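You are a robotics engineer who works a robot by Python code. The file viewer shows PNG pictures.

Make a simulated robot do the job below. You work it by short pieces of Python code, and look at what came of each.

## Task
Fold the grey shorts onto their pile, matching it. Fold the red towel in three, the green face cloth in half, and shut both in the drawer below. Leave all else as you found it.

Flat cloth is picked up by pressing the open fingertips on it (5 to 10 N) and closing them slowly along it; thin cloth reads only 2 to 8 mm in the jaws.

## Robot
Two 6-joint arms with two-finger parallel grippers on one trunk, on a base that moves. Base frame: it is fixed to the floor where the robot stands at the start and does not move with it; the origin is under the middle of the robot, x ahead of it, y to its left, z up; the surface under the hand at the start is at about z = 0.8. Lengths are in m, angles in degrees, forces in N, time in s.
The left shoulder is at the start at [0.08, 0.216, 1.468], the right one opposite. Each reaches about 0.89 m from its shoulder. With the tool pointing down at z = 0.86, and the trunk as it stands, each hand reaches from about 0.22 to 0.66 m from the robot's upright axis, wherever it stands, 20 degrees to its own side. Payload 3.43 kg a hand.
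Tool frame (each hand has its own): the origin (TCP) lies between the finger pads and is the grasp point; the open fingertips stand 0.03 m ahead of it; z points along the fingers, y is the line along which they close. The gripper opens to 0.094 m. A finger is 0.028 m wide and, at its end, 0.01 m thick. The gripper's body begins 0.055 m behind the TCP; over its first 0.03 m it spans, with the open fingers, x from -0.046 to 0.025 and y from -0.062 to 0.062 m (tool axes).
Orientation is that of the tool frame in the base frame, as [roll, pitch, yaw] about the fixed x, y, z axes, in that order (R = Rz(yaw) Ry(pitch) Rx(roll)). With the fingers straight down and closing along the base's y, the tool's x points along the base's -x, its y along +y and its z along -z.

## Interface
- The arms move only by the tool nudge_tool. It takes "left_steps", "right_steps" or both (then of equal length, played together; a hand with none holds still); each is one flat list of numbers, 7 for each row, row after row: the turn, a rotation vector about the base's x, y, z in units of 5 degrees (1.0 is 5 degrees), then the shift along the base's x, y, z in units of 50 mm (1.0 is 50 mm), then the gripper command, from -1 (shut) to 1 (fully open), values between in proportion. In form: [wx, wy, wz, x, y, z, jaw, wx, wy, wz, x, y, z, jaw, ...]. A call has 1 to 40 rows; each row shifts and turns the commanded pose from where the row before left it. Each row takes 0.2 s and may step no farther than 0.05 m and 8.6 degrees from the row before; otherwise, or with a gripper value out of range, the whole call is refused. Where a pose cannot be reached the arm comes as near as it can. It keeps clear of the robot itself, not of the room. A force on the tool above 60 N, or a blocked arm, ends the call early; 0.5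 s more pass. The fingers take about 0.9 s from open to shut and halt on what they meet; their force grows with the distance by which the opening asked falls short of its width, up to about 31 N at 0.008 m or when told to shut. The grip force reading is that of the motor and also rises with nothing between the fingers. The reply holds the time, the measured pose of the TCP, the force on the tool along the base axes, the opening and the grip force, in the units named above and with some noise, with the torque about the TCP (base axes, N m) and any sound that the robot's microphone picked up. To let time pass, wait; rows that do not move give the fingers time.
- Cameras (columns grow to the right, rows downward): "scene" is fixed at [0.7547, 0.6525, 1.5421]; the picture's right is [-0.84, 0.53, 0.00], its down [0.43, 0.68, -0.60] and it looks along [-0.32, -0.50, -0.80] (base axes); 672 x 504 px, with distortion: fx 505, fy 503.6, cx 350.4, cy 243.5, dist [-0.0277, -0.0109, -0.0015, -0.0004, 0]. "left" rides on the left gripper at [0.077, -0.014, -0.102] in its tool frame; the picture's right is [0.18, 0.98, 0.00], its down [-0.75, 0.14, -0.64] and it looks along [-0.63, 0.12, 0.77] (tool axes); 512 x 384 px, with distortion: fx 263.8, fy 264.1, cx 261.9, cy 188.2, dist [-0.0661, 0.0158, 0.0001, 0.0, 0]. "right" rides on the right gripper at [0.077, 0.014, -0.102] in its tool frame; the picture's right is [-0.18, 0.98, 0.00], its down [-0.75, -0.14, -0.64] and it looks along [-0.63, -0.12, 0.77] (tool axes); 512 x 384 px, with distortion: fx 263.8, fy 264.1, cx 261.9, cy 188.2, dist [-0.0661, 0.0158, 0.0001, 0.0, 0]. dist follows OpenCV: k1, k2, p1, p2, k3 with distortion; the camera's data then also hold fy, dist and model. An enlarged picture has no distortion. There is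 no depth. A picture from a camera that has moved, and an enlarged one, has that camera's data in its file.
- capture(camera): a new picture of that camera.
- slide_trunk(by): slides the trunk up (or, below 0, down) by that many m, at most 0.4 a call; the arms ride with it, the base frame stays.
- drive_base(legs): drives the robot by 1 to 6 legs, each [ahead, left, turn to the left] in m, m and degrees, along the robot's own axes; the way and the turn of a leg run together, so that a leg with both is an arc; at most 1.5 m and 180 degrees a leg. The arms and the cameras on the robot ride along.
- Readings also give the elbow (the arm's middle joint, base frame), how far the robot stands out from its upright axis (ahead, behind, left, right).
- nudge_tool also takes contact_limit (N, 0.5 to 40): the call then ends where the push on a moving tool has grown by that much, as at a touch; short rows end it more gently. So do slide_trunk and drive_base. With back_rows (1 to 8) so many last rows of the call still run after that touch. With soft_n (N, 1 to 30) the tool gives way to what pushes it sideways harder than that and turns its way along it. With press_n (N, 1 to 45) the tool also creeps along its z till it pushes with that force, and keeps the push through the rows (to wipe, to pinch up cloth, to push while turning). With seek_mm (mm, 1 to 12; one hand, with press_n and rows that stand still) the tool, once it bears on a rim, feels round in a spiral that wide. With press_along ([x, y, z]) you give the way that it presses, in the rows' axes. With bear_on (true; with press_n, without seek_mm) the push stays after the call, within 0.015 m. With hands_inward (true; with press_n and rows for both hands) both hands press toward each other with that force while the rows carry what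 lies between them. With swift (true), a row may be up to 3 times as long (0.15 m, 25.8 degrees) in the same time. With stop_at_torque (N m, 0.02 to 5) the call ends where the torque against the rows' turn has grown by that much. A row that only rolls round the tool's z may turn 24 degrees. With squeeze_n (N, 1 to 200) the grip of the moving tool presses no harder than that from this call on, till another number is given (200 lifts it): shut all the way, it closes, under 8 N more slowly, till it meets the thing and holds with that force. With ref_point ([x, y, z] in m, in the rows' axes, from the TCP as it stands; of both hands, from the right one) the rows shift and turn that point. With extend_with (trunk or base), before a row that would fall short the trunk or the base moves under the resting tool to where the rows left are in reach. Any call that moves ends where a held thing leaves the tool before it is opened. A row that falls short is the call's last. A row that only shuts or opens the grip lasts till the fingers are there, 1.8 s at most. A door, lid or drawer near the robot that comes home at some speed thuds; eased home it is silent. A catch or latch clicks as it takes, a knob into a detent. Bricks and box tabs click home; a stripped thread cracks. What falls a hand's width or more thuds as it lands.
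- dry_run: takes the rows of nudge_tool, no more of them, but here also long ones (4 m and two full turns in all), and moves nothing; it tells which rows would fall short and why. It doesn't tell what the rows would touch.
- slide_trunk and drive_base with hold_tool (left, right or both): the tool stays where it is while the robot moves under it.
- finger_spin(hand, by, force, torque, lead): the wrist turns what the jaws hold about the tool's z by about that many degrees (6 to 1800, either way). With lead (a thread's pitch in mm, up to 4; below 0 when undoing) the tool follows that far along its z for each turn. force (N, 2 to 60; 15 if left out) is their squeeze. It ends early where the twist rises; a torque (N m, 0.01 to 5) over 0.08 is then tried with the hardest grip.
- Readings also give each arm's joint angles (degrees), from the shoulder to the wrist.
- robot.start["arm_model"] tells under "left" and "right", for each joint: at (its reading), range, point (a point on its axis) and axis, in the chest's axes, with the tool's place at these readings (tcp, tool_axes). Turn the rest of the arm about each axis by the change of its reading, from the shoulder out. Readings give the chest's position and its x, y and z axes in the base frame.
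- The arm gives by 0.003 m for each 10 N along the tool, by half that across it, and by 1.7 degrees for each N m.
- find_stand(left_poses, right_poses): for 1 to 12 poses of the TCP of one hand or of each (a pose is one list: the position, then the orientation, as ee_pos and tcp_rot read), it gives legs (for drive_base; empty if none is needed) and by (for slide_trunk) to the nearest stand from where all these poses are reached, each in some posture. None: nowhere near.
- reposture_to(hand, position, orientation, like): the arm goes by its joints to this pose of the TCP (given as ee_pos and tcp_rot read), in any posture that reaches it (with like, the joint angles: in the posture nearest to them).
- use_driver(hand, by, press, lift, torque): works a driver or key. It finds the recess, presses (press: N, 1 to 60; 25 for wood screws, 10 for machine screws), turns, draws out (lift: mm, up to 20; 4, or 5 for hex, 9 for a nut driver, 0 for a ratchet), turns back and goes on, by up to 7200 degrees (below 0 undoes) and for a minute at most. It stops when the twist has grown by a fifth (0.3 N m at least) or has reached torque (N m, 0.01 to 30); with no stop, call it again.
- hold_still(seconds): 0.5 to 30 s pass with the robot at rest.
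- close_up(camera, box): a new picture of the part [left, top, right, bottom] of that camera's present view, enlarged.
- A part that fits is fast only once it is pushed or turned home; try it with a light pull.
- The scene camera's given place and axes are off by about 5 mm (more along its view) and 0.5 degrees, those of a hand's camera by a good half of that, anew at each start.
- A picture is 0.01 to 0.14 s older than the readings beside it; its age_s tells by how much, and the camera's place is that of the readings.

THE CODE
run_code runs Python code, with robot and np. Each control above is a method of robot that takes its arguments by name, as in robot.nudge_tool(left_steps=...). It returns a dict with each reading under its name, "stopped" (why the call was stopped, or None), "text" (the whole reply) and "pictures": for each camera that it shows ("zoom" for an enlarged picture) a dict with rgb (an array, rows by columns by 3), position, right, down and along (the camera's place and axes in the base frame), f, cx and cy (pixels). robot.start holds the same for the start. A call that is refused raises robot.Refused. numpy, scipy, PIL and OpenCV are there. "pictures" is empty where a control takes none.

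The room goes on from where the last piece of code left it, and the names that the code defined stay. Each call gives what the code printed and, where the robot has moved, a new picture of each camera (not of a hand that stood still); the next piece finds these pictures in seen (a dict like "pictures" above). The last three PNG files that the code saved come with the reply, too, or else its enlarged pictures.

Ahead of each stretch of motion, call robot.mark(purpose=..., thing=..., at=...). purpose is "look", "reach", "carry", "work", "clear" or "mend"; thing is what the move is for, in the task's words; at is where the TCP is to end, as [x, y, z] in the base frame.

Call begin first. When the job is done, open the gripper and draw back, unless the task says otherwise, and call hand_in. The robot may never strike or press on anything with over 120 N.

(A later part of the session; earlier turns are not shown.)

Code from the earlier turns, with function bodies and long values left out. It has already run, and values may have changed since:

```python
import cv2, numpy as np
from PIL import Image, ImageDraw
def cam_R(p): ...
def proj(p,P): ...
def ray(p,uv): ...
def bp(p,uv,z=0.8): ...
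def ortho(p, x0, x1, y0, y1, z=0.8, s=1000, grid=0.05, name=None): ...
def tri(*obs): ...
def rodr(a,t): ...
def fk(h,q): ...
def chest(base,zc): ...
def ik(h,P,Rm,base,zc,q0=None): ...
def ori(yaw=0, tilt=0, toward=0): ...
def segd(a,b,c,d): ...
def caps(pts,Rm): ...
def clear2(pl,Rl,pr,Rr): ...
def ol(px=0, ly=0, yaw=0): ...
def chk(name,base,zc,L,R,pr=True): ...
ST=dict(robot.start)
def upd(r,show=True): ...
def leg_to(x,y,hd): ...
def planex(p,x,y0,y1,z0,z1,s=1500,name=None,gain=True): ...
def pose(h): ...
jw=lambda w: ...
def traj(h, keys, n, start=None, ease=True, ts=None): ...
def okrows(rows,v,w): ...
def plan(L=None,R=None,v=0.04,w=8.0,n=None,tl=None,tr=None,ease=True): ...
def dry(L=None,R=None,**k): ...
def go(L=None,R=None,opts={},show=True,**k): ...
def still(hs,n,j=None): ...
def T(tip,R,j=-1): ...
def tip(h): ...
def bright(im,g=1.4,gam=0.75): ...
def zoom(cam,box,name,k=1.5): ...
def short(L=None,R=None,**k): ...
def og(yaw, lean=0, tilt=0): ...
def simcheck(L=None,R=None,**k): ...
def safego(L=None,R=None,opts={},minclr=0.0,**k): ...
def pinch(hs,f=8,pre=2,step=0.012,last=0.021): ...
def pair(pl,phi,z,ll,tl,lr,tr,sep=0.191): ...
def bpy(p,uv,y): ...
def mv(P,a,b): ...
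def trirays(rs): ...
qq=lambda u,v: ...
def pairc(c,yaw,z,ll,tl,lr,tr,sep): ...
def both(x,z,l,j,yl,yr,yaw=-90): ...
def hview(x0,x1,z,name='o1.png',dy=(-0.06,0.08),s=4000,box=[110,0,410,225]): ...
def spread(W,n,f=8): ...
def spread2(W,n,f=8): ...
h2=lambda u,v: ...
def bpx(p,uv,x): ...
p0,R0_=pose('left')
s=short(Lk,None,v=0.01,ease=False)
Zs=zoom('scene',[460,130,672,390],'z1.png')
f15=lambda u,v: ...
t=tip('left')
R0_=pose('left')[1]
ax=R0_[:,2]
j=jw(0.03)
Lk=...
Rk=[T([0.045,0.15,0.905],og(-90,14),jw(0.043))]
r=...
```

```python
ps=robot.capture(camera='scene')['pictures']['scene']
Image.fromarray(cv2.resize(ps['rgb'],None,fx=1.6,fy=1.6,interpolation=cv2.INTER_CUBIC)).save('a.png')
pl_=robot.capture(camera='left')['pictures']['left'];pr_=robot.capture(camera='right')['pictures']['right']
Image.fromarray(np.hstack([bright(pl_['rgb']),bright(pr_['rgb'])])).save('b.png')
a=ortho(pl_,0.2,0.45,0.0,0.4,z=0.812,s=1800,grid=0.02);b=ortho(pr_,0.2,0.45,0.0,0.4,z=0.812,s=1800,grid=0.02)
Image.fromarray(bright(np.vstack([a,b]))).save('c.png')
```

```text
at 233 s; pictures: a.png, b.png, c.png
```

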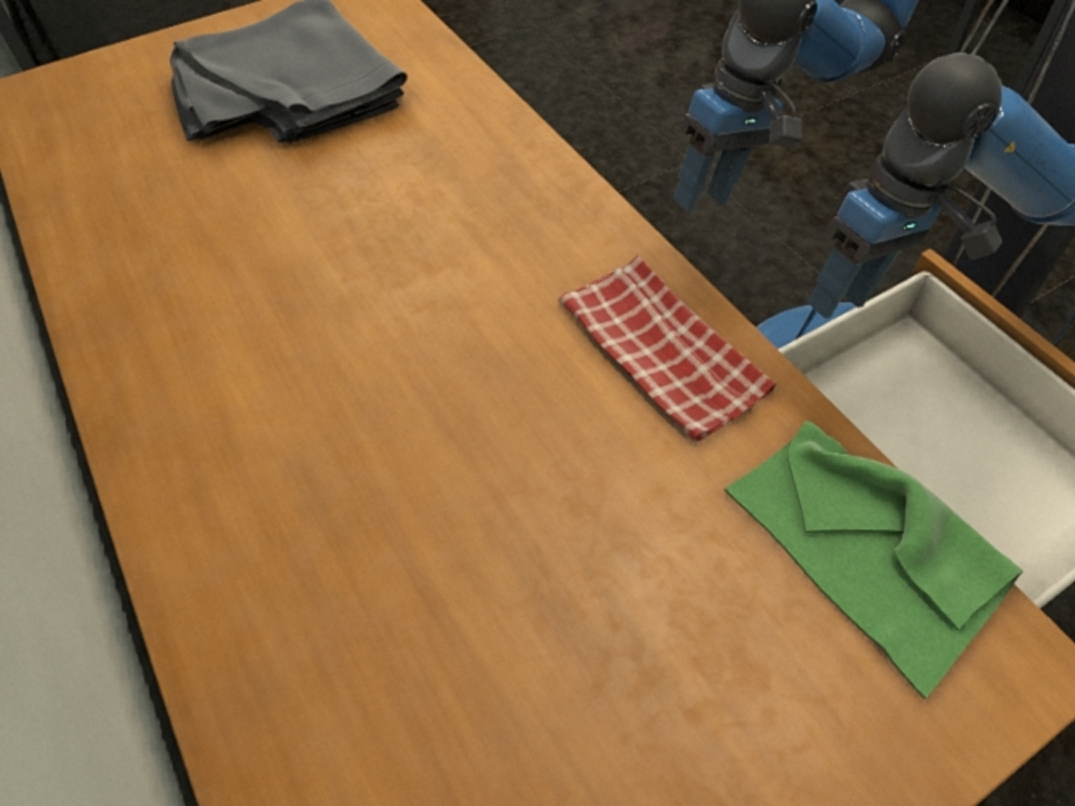

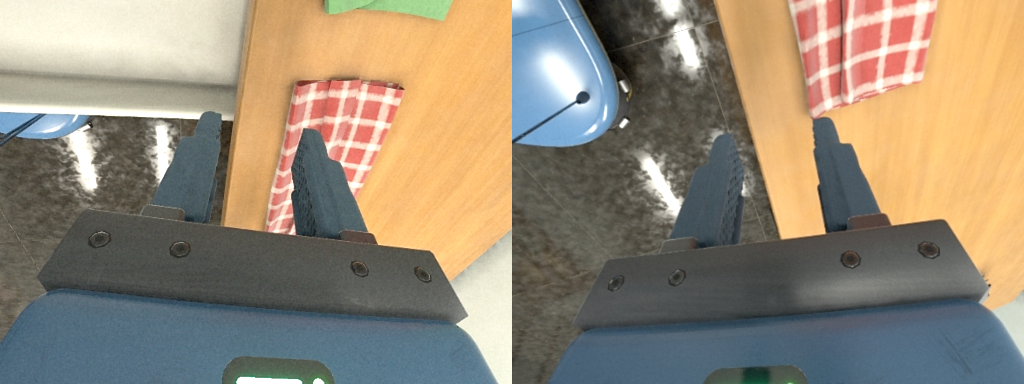

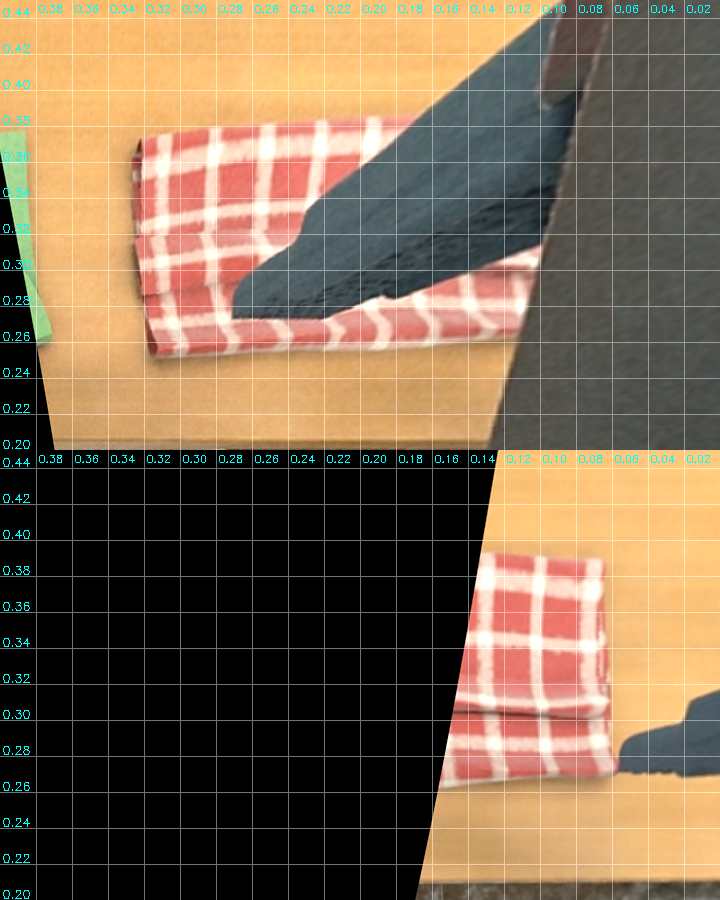

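```python
robot.mark(purpose='reach',thing='red towel',at=[0.361,0.298,0.834])
j=jw(0.043)
L=[T([0.361,0.298,0.888],og(-90,-1),j)];R=[T([0.376,0.088,0.888],og(-90,-1),j)]
r=safego(L,R,n=7)
if r is not None:
    upd(robot.slide_trunk(by=-0.05))
    print(tip('left'),tip('right'))
    hview(0.28,0.42,0.808)
```

```text
n 7 min clr 0.049 (row 1) max err L 0.000 R 0.000 min elbow z 0.98 | dry: every row is in reach
stop: None | t 235.4 | base [-0.3038, 0.1852, 0.0] chest z 1.323
  left [0.3627, 0.2981, 0.9182] [-179.1, 0.0, 89.9] F [-0.9, 1.0, 1.4] open 0.0427 gf 0.0
  right [0.378, 0.0881, 0.9179] [-179.0, 0.0, 89.8] F [1.2, -1.1, -0.5] open 0.0427 gf 0.0
stop: None | t 236.6 | base [-0.3037, 0.1852, 0.0] chest z 1.274
  left [0.3625, 0.2984, 0.8683] [-179.1, 0.0, 89.9] F [-0.6, -0.4, 1.0] open 0.0427 gf 0.0
  right [0.3775, 0.0881, 0.8678] [-179.0, 0.1, 89.8] F [1.4, -1.0, 0.8] open 0.0427 gf 0.0
[0.36202878 0.29840082 0.8383037 ] [0.37697625 0.08804948 0.83780461]
at 237 s; pictures: scene, right, left, o1.png
```

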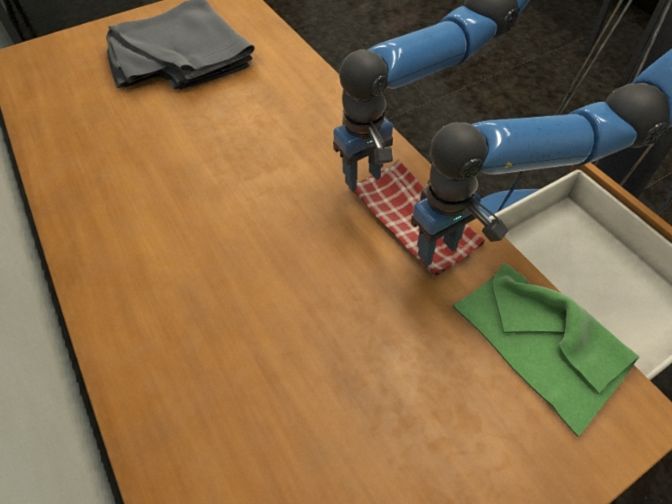

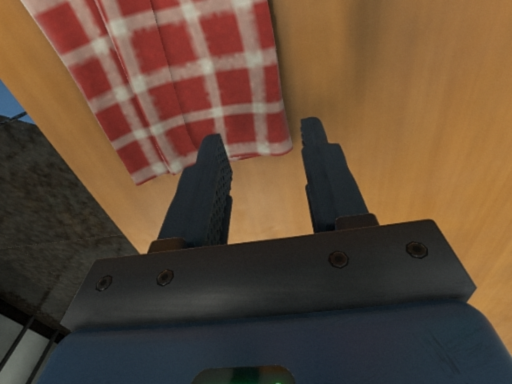

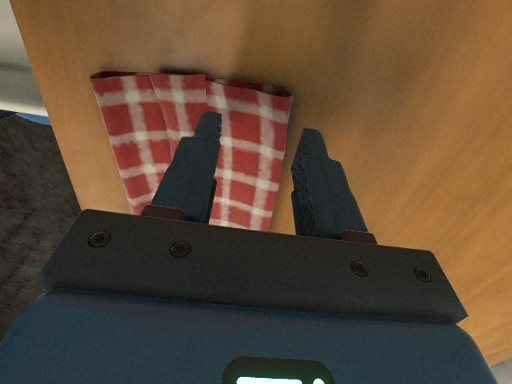

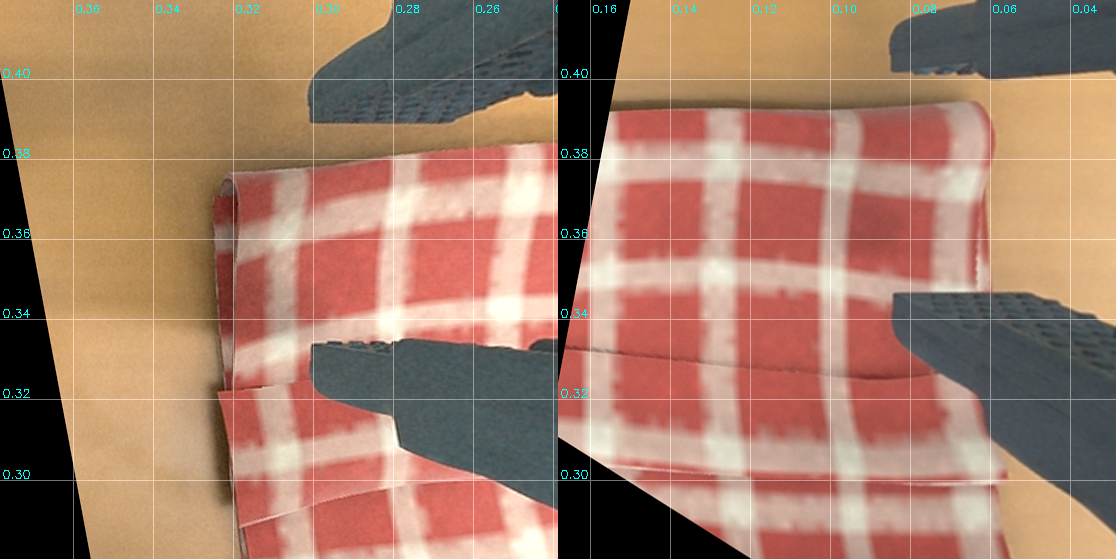

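```python
L=[T([0.3625,0.298,0.808],og(-90,-3),j)];R=[T([0.3762,0.086,0.808],og(-90,-3),j)]
go(L,R,n=4)
robot.mark(purpose='reach',thing='red towel',at=[0.364,0.298,0.833])
pinch(['left','right'],f=7,pre=5,step=0.01)
print(tip('left'),tip('right'))
zoom('left',[130,20,390,215],'a.png');zoom('right',[130,20,390,215],'b.png');zoom('scene',[320,130,520,280],'c.png')
```

```text
stop: None | t 238.0 | base [-0.3037, 0.1852, 0.0] chest z 1.274
  left [0.3645, 0.2975, 0.8376] [-176.8, 0.0, 90.4] F [-0.1, -1.1, 1.3] open 0.0427 gf 0.1
  right [0.3785, 0.0855, 0.8371] [-176.9, -0.2, 90.3] F [1.2, -1.3, 1.7] open 0.0427 gf 0.1
stop: None | t 242.4 | base [-0.3037, 0.1852, 0.0] chest z 1.274
  left [0.3637, 0.2969, 0.8328] [-177.1, 0.0, 90.0] F [-0.5, -2.6, 5.5] open 0.0067 gf 17.0
  right [0.3776, 0.0864, 0.8326] [-176.7, 0.0, 90.2] F [-1.1, -0.1, 6.6] open 0.0086 gf 22.6
[0.36218221 0.2969     0.80283842] [0.37587309 0.08639397 0.80264975]
at 243 s; pictures: scene, right, left, a.png, b.png, c.png
```

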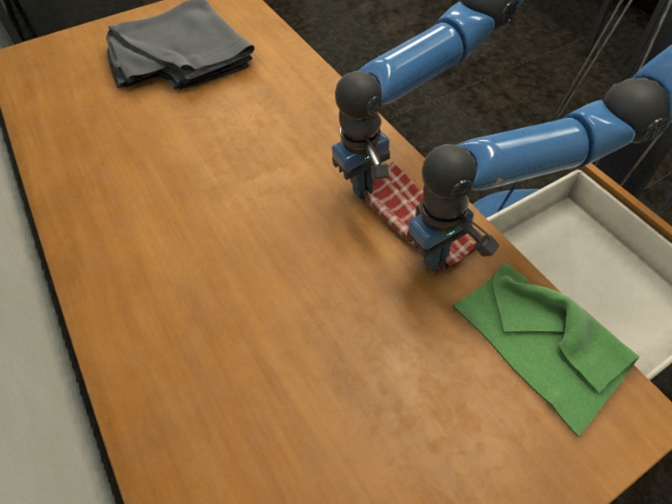

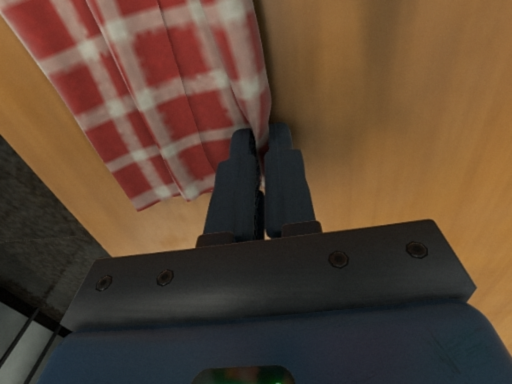

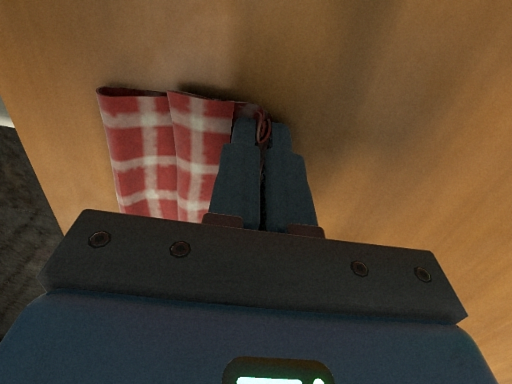

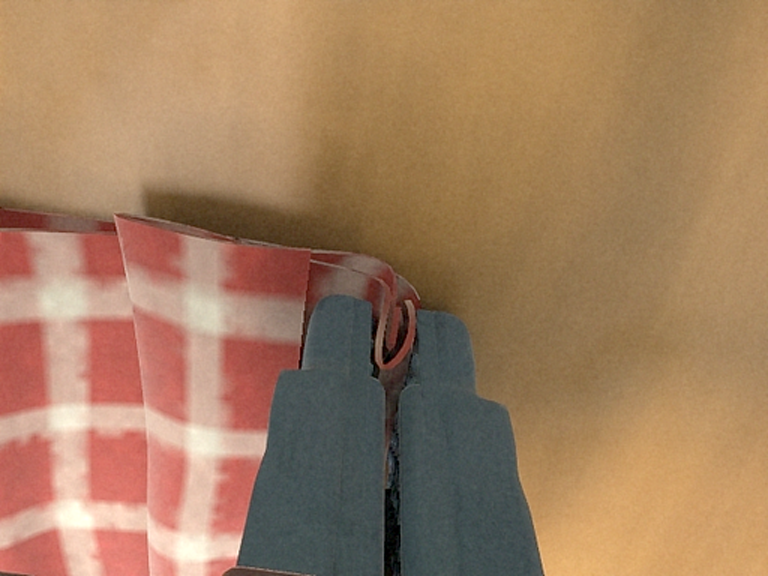

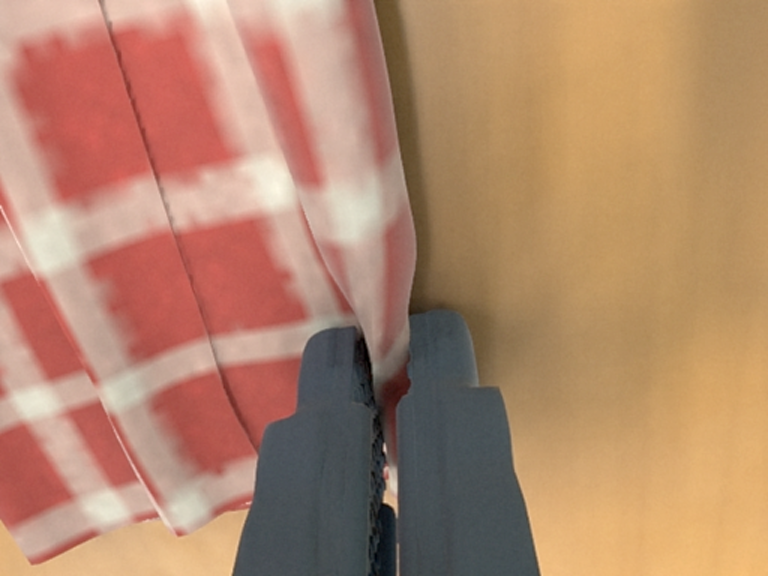

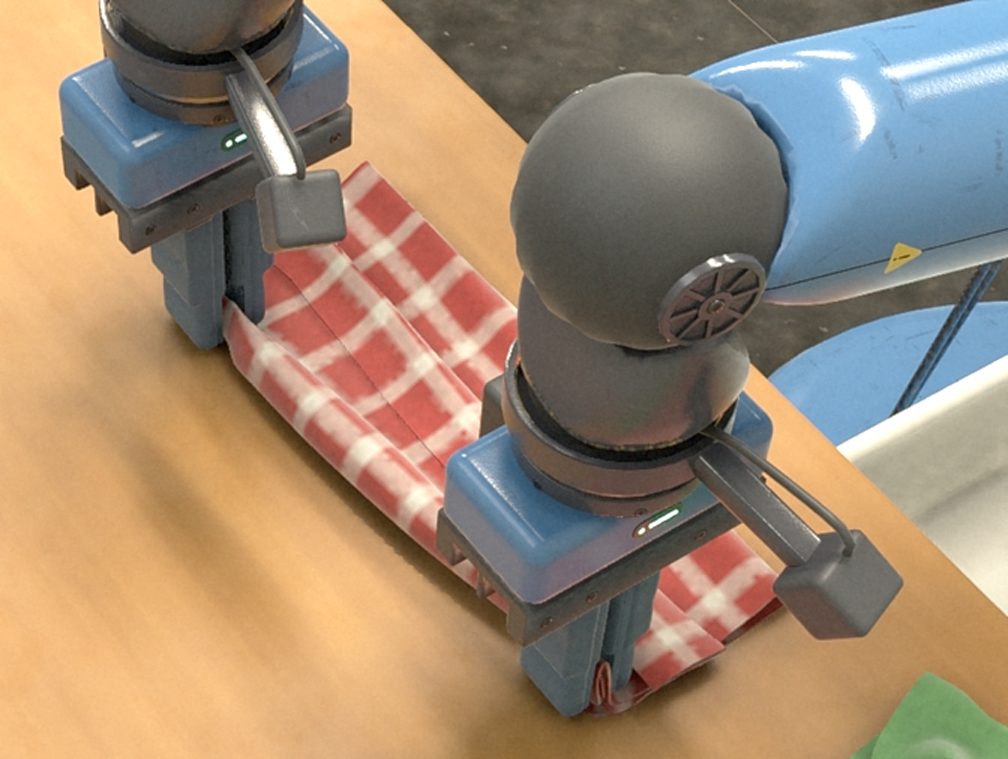

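```python
for b in (-0.34,-0.37,-0.40):
    for zc in (1.274,):
        print(b,zc)
        for nm,(x,z,l) in dict(hang=(0.29+b+0.304,0.95,20),edge=(0.17,0.87,20),td=(0.18,0.79,20),end=(0.085,0.70,40)).items():
            chk(nm,(b,0.46,0),zc,*both(x,z,l,-1,0.549,0.338))
robot.mark(purpose='carry',thing='red towel',at=[0.29,0.298,0.98])
L=[T([0.350,0.2975,0.86],og(-90,4)),T([0.30,0.298,0.955],og(-90,20))]
R=[T([0.361,0.0865,0.86],og(-90,4)),T([0.30,0.087,0.955],og(-90,20))]
r=safego(L,R,n=9)
zoom('left',[110,0,410,225],'a.png');zoom('right',[110,0,410,225],'b.png');zoom('scene',[340,80,560,245],'c.png')
```

```text
-0.34 1.274
hang   eL 0.003 eR 0.005 clr 0.049 [ -16.   27.  108.   -6. -115.  -77.] [ -12.   26.  109.   -5. -115.   99.] elb z 0.97 0.97
edge   eL 0.000 eR 0.000 clr 0.049 [ -20.   10.  118.   -7. -109.  -74.] [ -15.    9.  120.   -5. -109.  102.] elb z 0.92 0.92
td     eL 0.000 eR 0.000 clr 0.049 [-19.   6. 107.  -7. -95. -72.] [-15.   5. 109.  -5. -94. 103.] elb z 0.92 0.92
end    eL 0.000 eR 0.000 clr 0.049 [-33. -19. 109. -25. -57. -49.] [-26. -22. 111. -20. -53. 123.] elb z 0.92 0.92
-0.37 1.274
hang   eL 0.003 eR 0.005 clr 0.049 [ -16.   27.  108.   -6. -115.  -77.] [ -12.   26.  109.   -5. -115.   99.] elb z 0.97 0.97
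edge   eL 0.000 eR 0.000 clr 0.049 [ -18.   14.  113.   -7. -107.  -75.] [ -14.   13.  114.   -5. -108.  102.] elb z 0.93 0.93
td     eL 0.000 eR 0.000 clr 0.049 [-18.  10. 102.  -6. -93. -73.] [-14.   9. 104.  -5. -93. 102.] elb z 0.92 0.92
end    eL 0.000 eR 0.000 clr 0.049 [-29. -15. 106. -22. -56. -54.] [-23. -18. 108. -18. -54. 119.] elb z 0.91 0.92
-0.4 1.274
hang   eL 0.003 eR 0.005 clr 0.049 [ -16.   27.  108.   -6. -115.  -77.] [ -12.   26.  109.   -5. -115.   99.] elb z 0.97 0.97
edge   eL 0.000 eR 0.000 clr 0.049 [ -17.   18.  107.   -6. -105.  -75.] [ -13.   17.  109.   -5. -106.  101.] elb z 0.94 0.94
td     eL 0.000 eR 0.000 clr 0.049 [-17.  15.  96.  -6. -91. -74.] [-13.  14.  98.  -4. -92. 102.] elb z 0.93 0.93
end    eL 0.000 eR 0.000 clr 0.049 [-26. -11. 102. -20. -56. -57.] [-20. -13. 104. -16. -54. 115.] elb z 0.91 0.91
n 9 min clr 0.049 (row 9) max err L 0.004 R 0.003 min elbow z 0.97 | dry: left hand would fall short: row 9 (row 9: joint 5 at its end (1 is at the shoulder); short by 0.011 m and 1.0 degrees; the last pose is in reach with the trunk moved by 0.05 m; with extend_with the ro
NOT MOVED
at 243 s; pictures: scene, a.png, b.png, c.png
```

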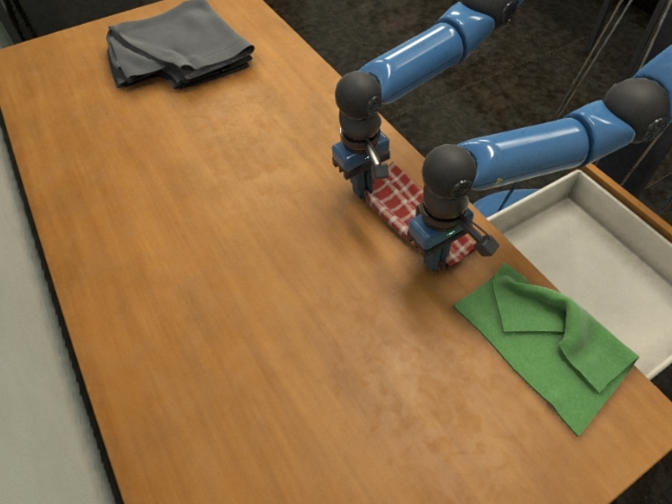

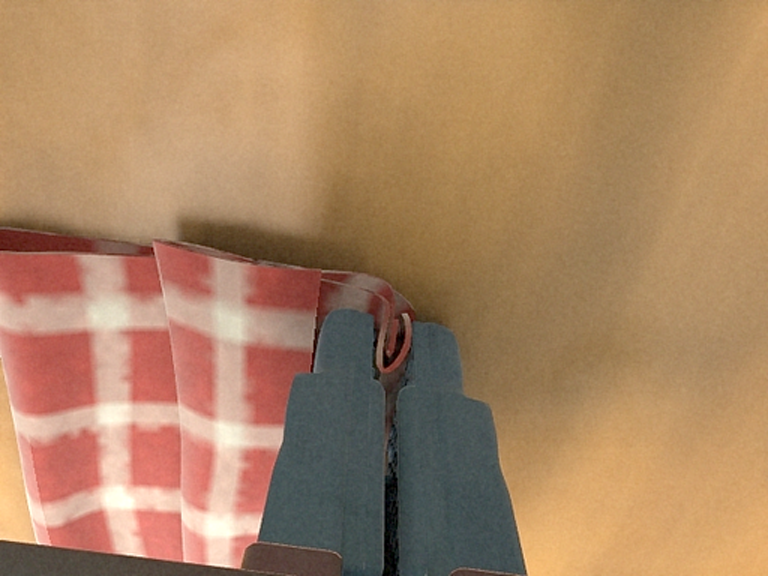

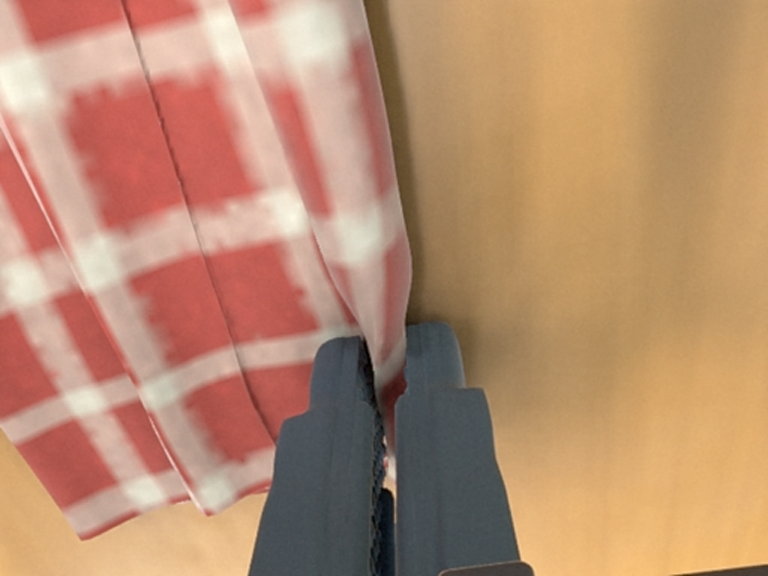

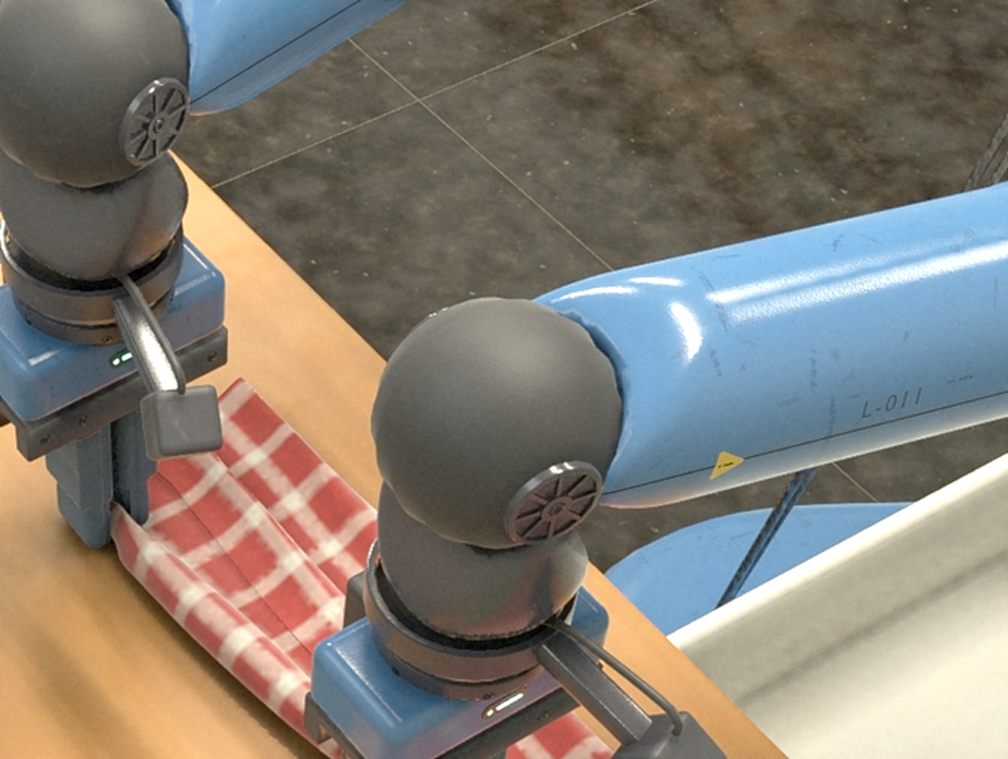

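```python
L=[T([0.350,0.2975,0.86],og(-90,7)),T([0.30,0.298,0.95],og(-90,28))]
R=[T([0.361,0.0865,0.86],og(-90,7)),T([0.30,0.087,0.95],og(-90,28))]
r=safego(L,R,n=9)
zoom('left',[110,0,410,225],'a.png');zoom('right',[110,0,410,225],'b.png');zoom('scene',[340,80,560,245],'c.png')
```

```text
n 9 min clr 0.049 (row 9) max err L 0.000 R 0.000 min elbow z 0.96 | dry: every row is in reach
stop: None | t 244.8 | base [-0.3037, 0.1852, 0.0] chest z 1.274
  left [0.2858, 0.2986, 0.9731] [152.2, 0.1, 89.9] F [0.6, -3.1, -0.4] open 0.0065 gf 16.1
  right [0.2861, 0.0867, 0.9732] [152.2, 0.1, 90.3] F [3.8, -1.5, -1.4] open 0.0041 gf 30.8
at 246 s; pictures: scene, right, left, a.png, b.png, c.png
```

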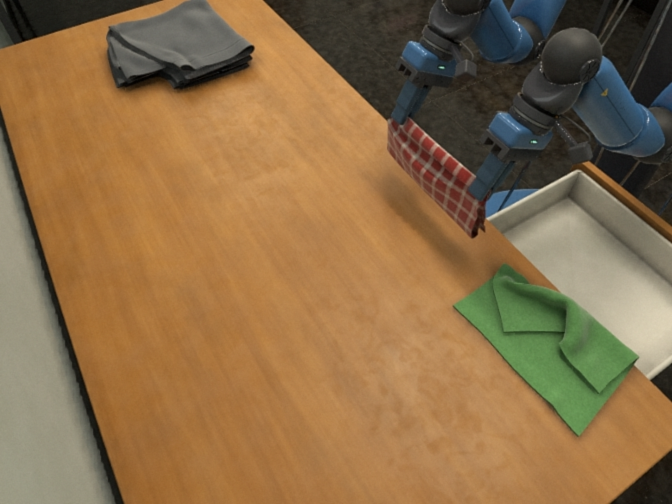

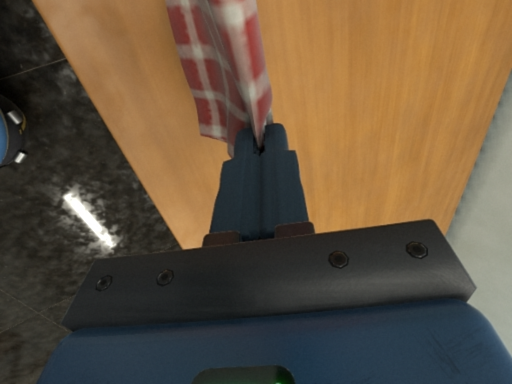

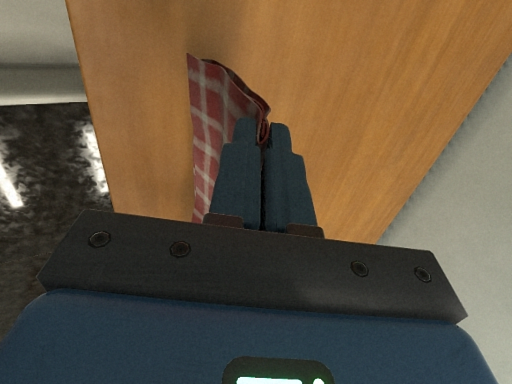

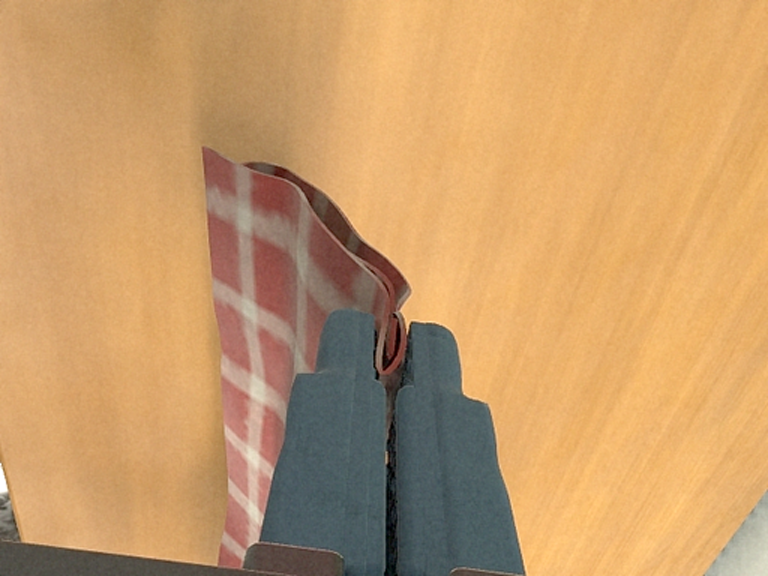

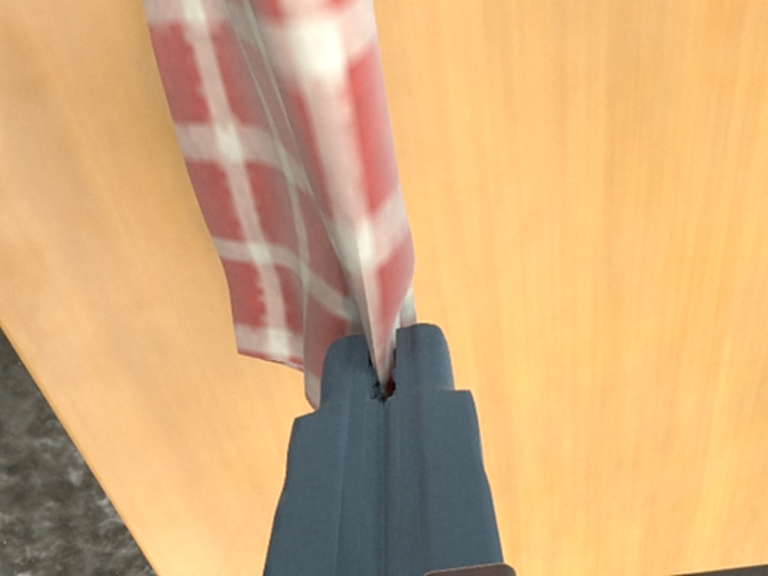

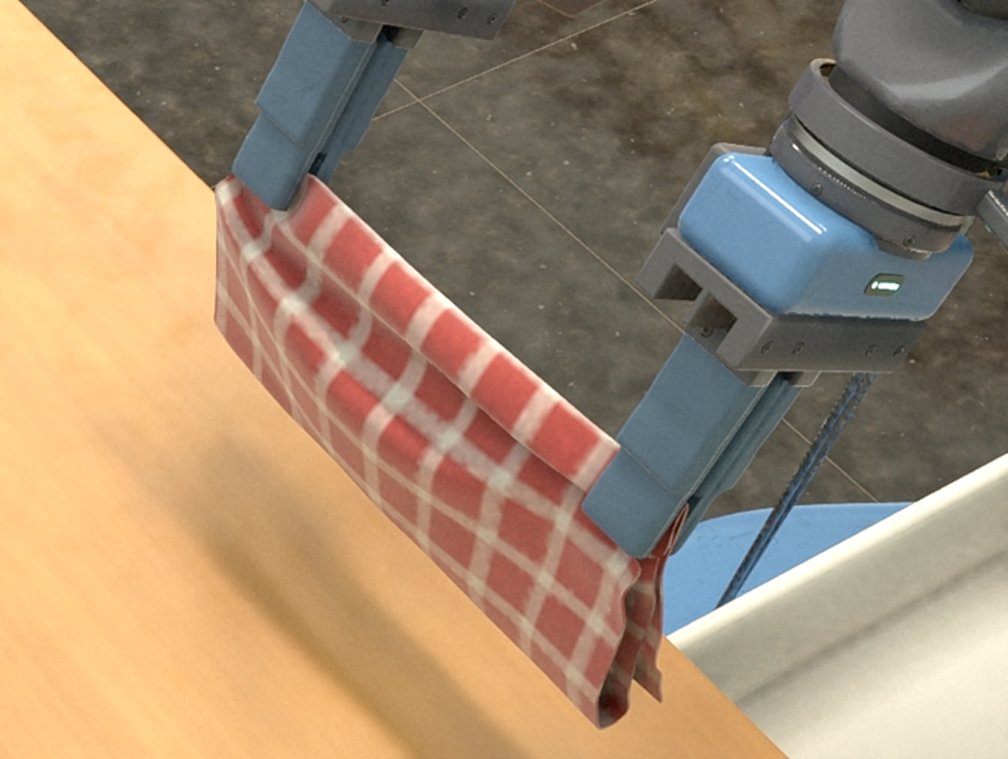

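```python
for b in ((-0.335,0.48,0),):
    for zc in (1.274,1.33):
        print(b,zc)
        for nm,(x,z,l) in dict(edge=(0.17,0.92,28),td=(0.19,0.79,25),end=(0.085,0.70,40)).items():
            chk(nm,b,zc,*both(x,z,l,-1,0.549,0.338))
        chk('CD',b,zc,T([0.343,0.625,0.8],og(-90,0)),T([0.356,0.405,0.8],og(-90,0)))
        for nm,(x,z,l) in dict(up=(0.32,1.07,50),fw=(0.48,1.05,50),lay=(0.27,0.82,40),mid=(0.35,0.8,0)).items():
            chk(nm,b,zc,*both(x,z,l,-1,0.625,0.405))
ps=robot.close_up(camera='scene',box=[430,230,672,450])['pictures']['zoom']
ortho(ps,0.15,0.45,0.3,0.7,z=0.803,s=2200,grid=0.02,name='a.png')
```

```text
(-0.335, 0.48, 0) 1.274
edge   eL 0.000 eR 0.000 clr 0.049 [ -25.   10.  126.  -12. -110.  -72.] [ -13.    7.  130.   -7. -110.   99.] elb z 0.92 0.92
td     eL 0.000 eR 0.000 clr 0.049 [-23.   5. 107.  -9. -89. -69.] [-12.   2. 111.  -5. -89. 101.] elb z 0.92 0.91
end    eL 0.000 eR 0.000 clr 0.049 [-38. -18. 108. -27. -59. -45.] [-21. -24. 112. -17. -51. 118.] elb z 0.92 0.93
CD     eL 0.000 eR 0.000 clr 0.059 [ -7.  45.  50.   0. -95. -83.] [-13.  53.  35.  -0. -88. 103.] elb z 1.04 1.09
up     eL 0.000 eR 0.000 clr 0.058 [-10.  28. 120.  -8. -98. -85.] [-20.  30. 116. -15. -98. 101.] elb z 0.97 0.98
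fw     eL 0.000 eR 0.000 clr 0.058 [ -7.  45.  81.  -6. -77. -84.] [-14.  47.  77. -11. -75. 102.] elb z 1.04 1.05
lay    eL 0.000 eR 0.000 clr 0.058 [-11.   6. 106.  -7. -72. -80.] [-21.   8. 102. -14. -73. 110.] elb z 0.92 0.92
mid    eL 0.000 eR 0.000 clr 0.058 [ -7.  47.  46.   0. -93. -83.] [-13.  51.  39.  -0. -90. 103.] elb z 1.05 1.07
(-0.335, 0.48, 0) 1.33
edge   eL 0.000 eR 0.000 clr 0.049 [ -25.    5.  121.  -12. -100.  -70.] [-13.   1. 125.  -6. -99. 101.] elb z 0.97 0.97
td     eL 0.000 eR 0.000 clr 0.049 [-23.   3.  99. -10. -79. -67.] [-12.  -0. 103.  -5. -79. 102.] elb z 0.97 0.97
end    eL 0.000 eR 0.000 clr 0.049 [-38. -16.  96. -31. -51. -39.] [-21. -22. 100. -20. -42. 122.] elb z 0.97 0.98
CD     eL 0.000 eR 0.007 clr 0.059 [ -7.  47.  35.   0. -83. -83.] [-13.  59.  12.  -0. -70. 103.] elb z 1.11 1.17
up     eL 0.000 eR 0.000 clr 0.058 [-10.  21. 118.  -8. -89. -83.] [-20.  23. 114. -15. -89. 103.] elb z 1.01 1.01
fw     eL 0.000 eR 0.000 clr 0.058 [ -7.  41.  78.  -6. -69. -83.] [-14.  43.  74. -12. -68. 104.] elb z 1.08 1.09
lay    eL 0.000 eR 0.000 clr 0.058 [-11.   4.  98.  -8. -63. -78.] [-21.   7.  94. -15. -64. 113.] elb z 0.97 0.98
mid    eL 0.000 eR 0.003 clr 0.058 [ -7.  51.  29.   0. -80. -83.] [-13.  59.  12.  -0. -71. 103.] elb z 1.13 1.17
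at 246 s; pictures: a.png
```

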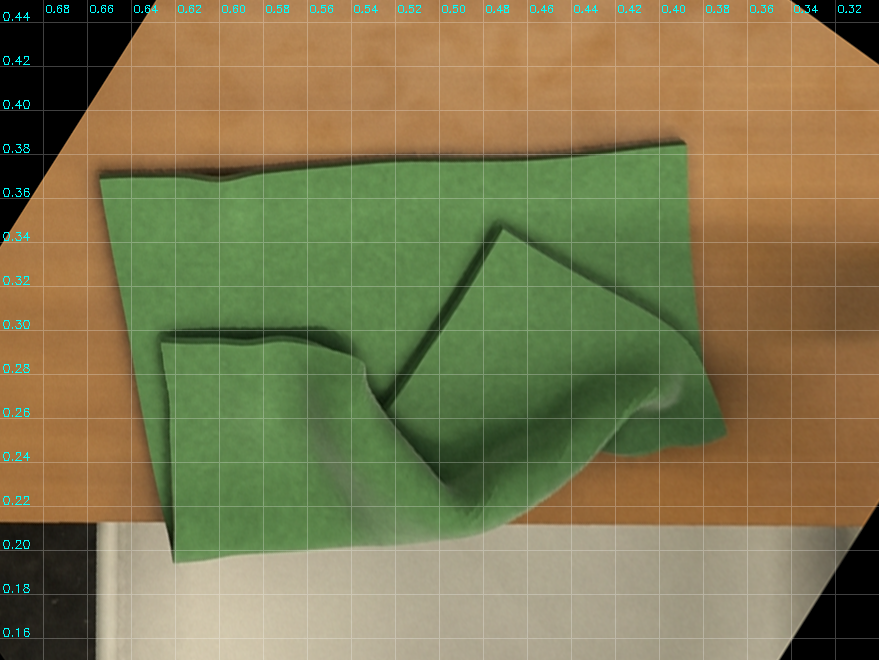

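```python
robot.mark(purpose='carry',thing='red towel',at=[0.145,0.553,0.965])
r=safego(*[[k] for k in both(0.195,0.94,36,-1,0.259,0.048)],n=6)
if r is not None:
    upd(robot.drive_base(legs=[leg_to(-0.335,0.48,0)]))
    print(tip('left'),tip('right'))
    zoom('left',[110,0,410,225],'a.png');zoom('right',[110,0,410,225],'b.png');zoom('scene',[452,150,672,400],'c.png',1.2)
```

```text
n 6 min clr 0.049 (row 6) max err L 0.000 R 0.000 min elbow z 0.91 | dry: every row is in reach
stop: None | t 247.3 | base [-0.3037, 0.1852, 0.0] chest z 1.274
  left [0.1772, 0.2585, 0.9638] [144.0, 0.0, 90.2] F [1.6, -0.8, 0.0] open 0.0062 gf 16.1
  right [0.1773, 0.0474, 0.9637] [143.6, -0.3, 90.0] F [4.2, -1.1, -1.4] open 0.0041 gf 31.2
stop: None | t 249.8 | base [-0.334, 0.4827, 0.0] chest z 1.274
  left [0.1459, 0.5585, 0.9635] [144.1, 0.2, 90.4] F [0.7, -1.3, 0.1] open 0.0062 gf 15.9
  right [0.1462, 0.3478, 0.9646] [143.7, 0.0, 90.1] F [1.7, -2.7, -0.1] open 0.0041 gf 30.3
[0.16349133 0.55853798 0.9391989 ] [0.16396037 0.347831   0.94042215]
at 250 s; pictures: scene, right, left, a.png, b.png, c.png
```

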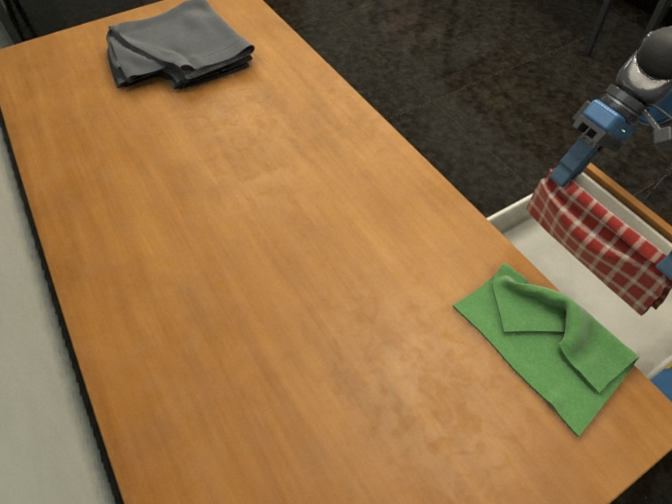

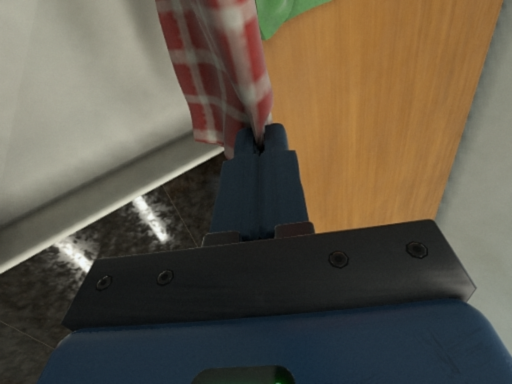

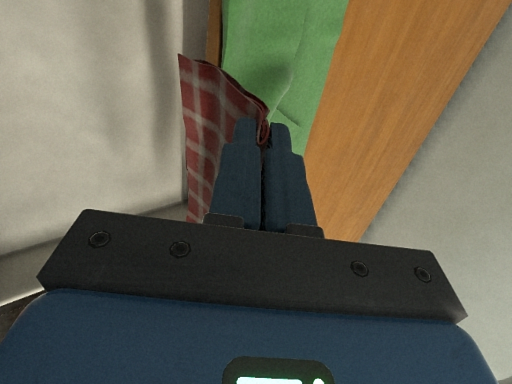

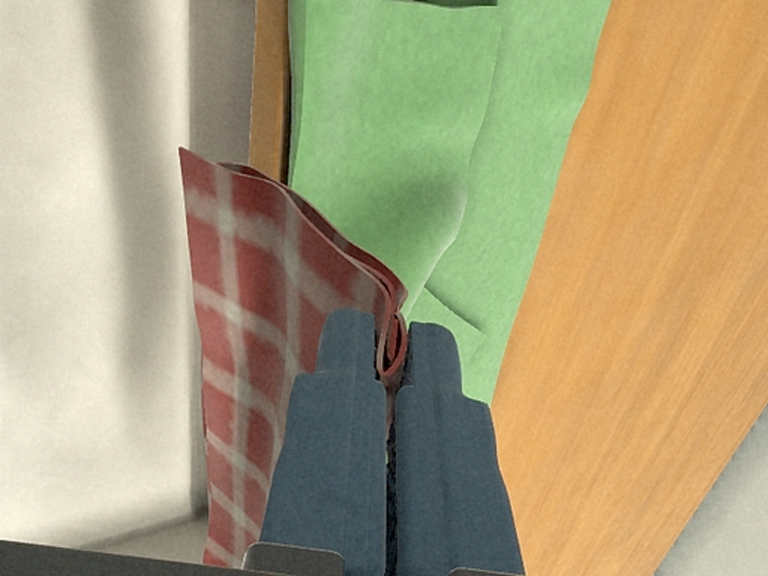

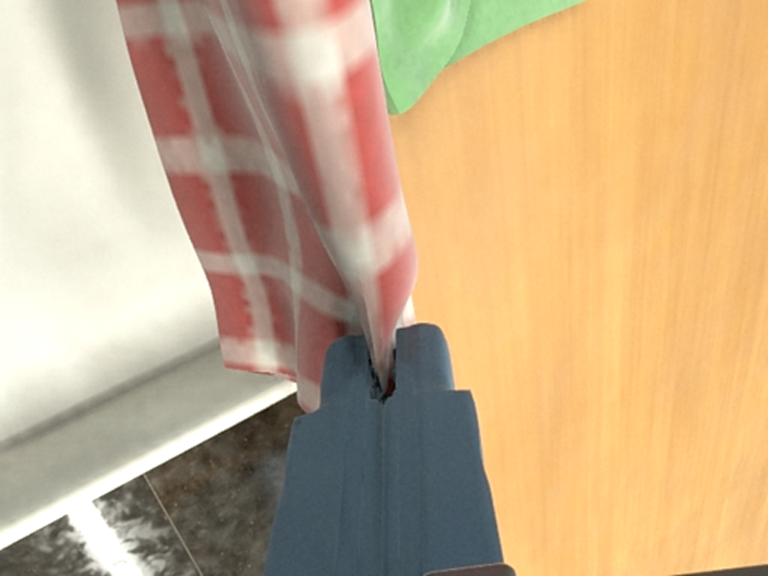

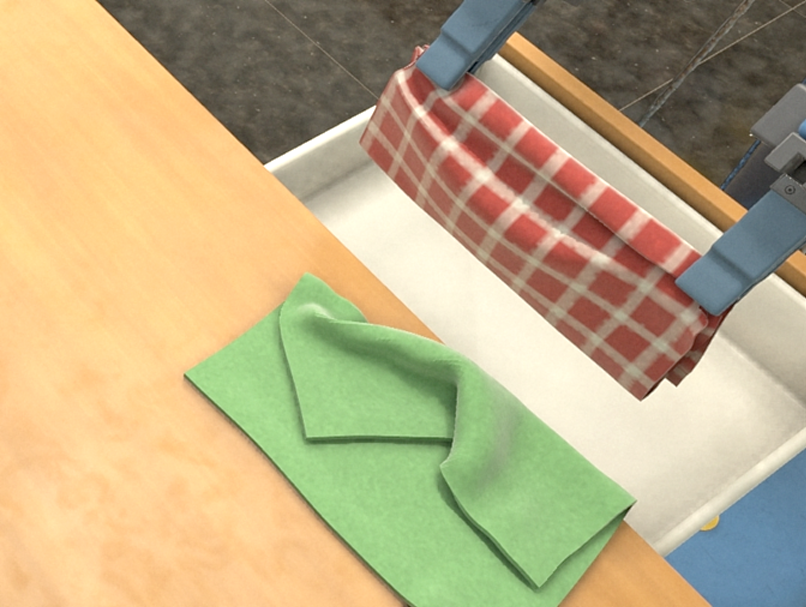

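```python
pa=robot.close_up(camera='left',box=[110,0,410,225])['pictures']['zoom']
pc=robot.close_up(camera='scene',box=[452,150,672,400])['pictures']['zoom']
print(pa['rgb'].shape,pc['rgb'].shape)
Image.fromarray(pa['rgb']).save('a.png')
```

```text
(384, 512, 3) (506, 672, 3)
at 250 s; pictures: a.png
```

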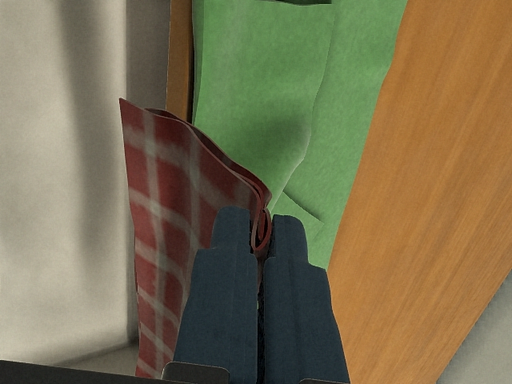

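```python
print('flap corner',tri((pa,(120,98.5)),(pc,(676/1.2,386/1.2))))
print('fold corner', bpy(pc,(643/1.2,399/1.2),0.582), 'right end',bpy(pc,(361/1.2,141/1.2),0.322))
pb=robot.close_up(camera='right',box=[110,0,410,225])['pictures']['zoom']
print('right flap corner',bpy(pb,(223/1.5,366/1.5),0.321))
print('cloth overhang', bp(pa,(192,90),0.806), bp(pa,(170,60),0.77),bp(pa,(190,60),0.80))
```

```text
flap corner (array([0.1473, 0.5828, 0.8566]), array([0.0026, 0.0026]))
fold corner [0.18852374 0.582      0.8736471 ] right end [0.16951349 0.322      0.85379348]
right flap corner [0.15217639 0.321      0.85329557]
cloth overhang [0.20890031 0.5716682  0.806     ] [0.21320595 0.57837192 0.77      ] [0.20962033 0.5850327  0.8       ]
at 250 s; pictures: 365_zoom.png
```

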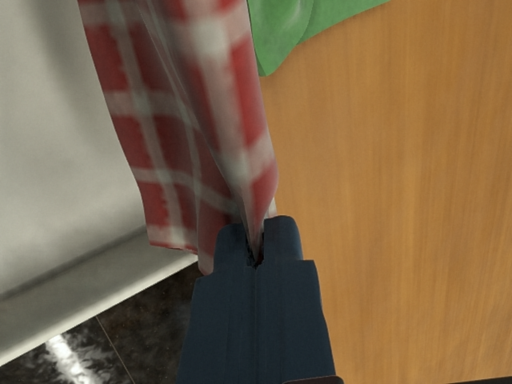

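```python
robot.mark(purpose='carry',thing='red towel',at=[0.07,0.55,0.722])
k1=both(0.166,0.815,36,-1,0.552,0.3415);k2=both(0.187,0.770,38,-1,0.551,0.3405)
r=safego([k1[0],k2[0]],[k1[1],k2[1]],n=9)
print(tip('left'),tip('right'))
pa=zoom('left',[110,0,410,225],'a.png');pb=zoom('right',[110,0,410,225],'b.png');pc=zoom('scene',[452,150,672,400],'c.png',1.2)
```

```text
n 9 min clr 0.048 (row 7) max err L 0.000 R 0.000 min elbow z 0.91 | dry: every row is in reach
stop: None | t 252.3 | base [-0.3339, 0.4824, 0.0] chest z 1.274
  left [0.1689, 0.5479, 0.7941] [142.3, -0.2, 90.2] F [0.4, -2.7, 0.7] open 0.0062 gf 15.9
  right [0.1686, 0.338, 0.7932] [142.1, -0.2, 90.2] F [2.1, -3.0, -0.6] open 0.0041 gf 31.1
[0.18724541 0.54804689 0.77036344] [0.18702816 0.33814696 0.76952762]
at 253 s; pictures: scene, right, left, a.png, b.png, c.png
```

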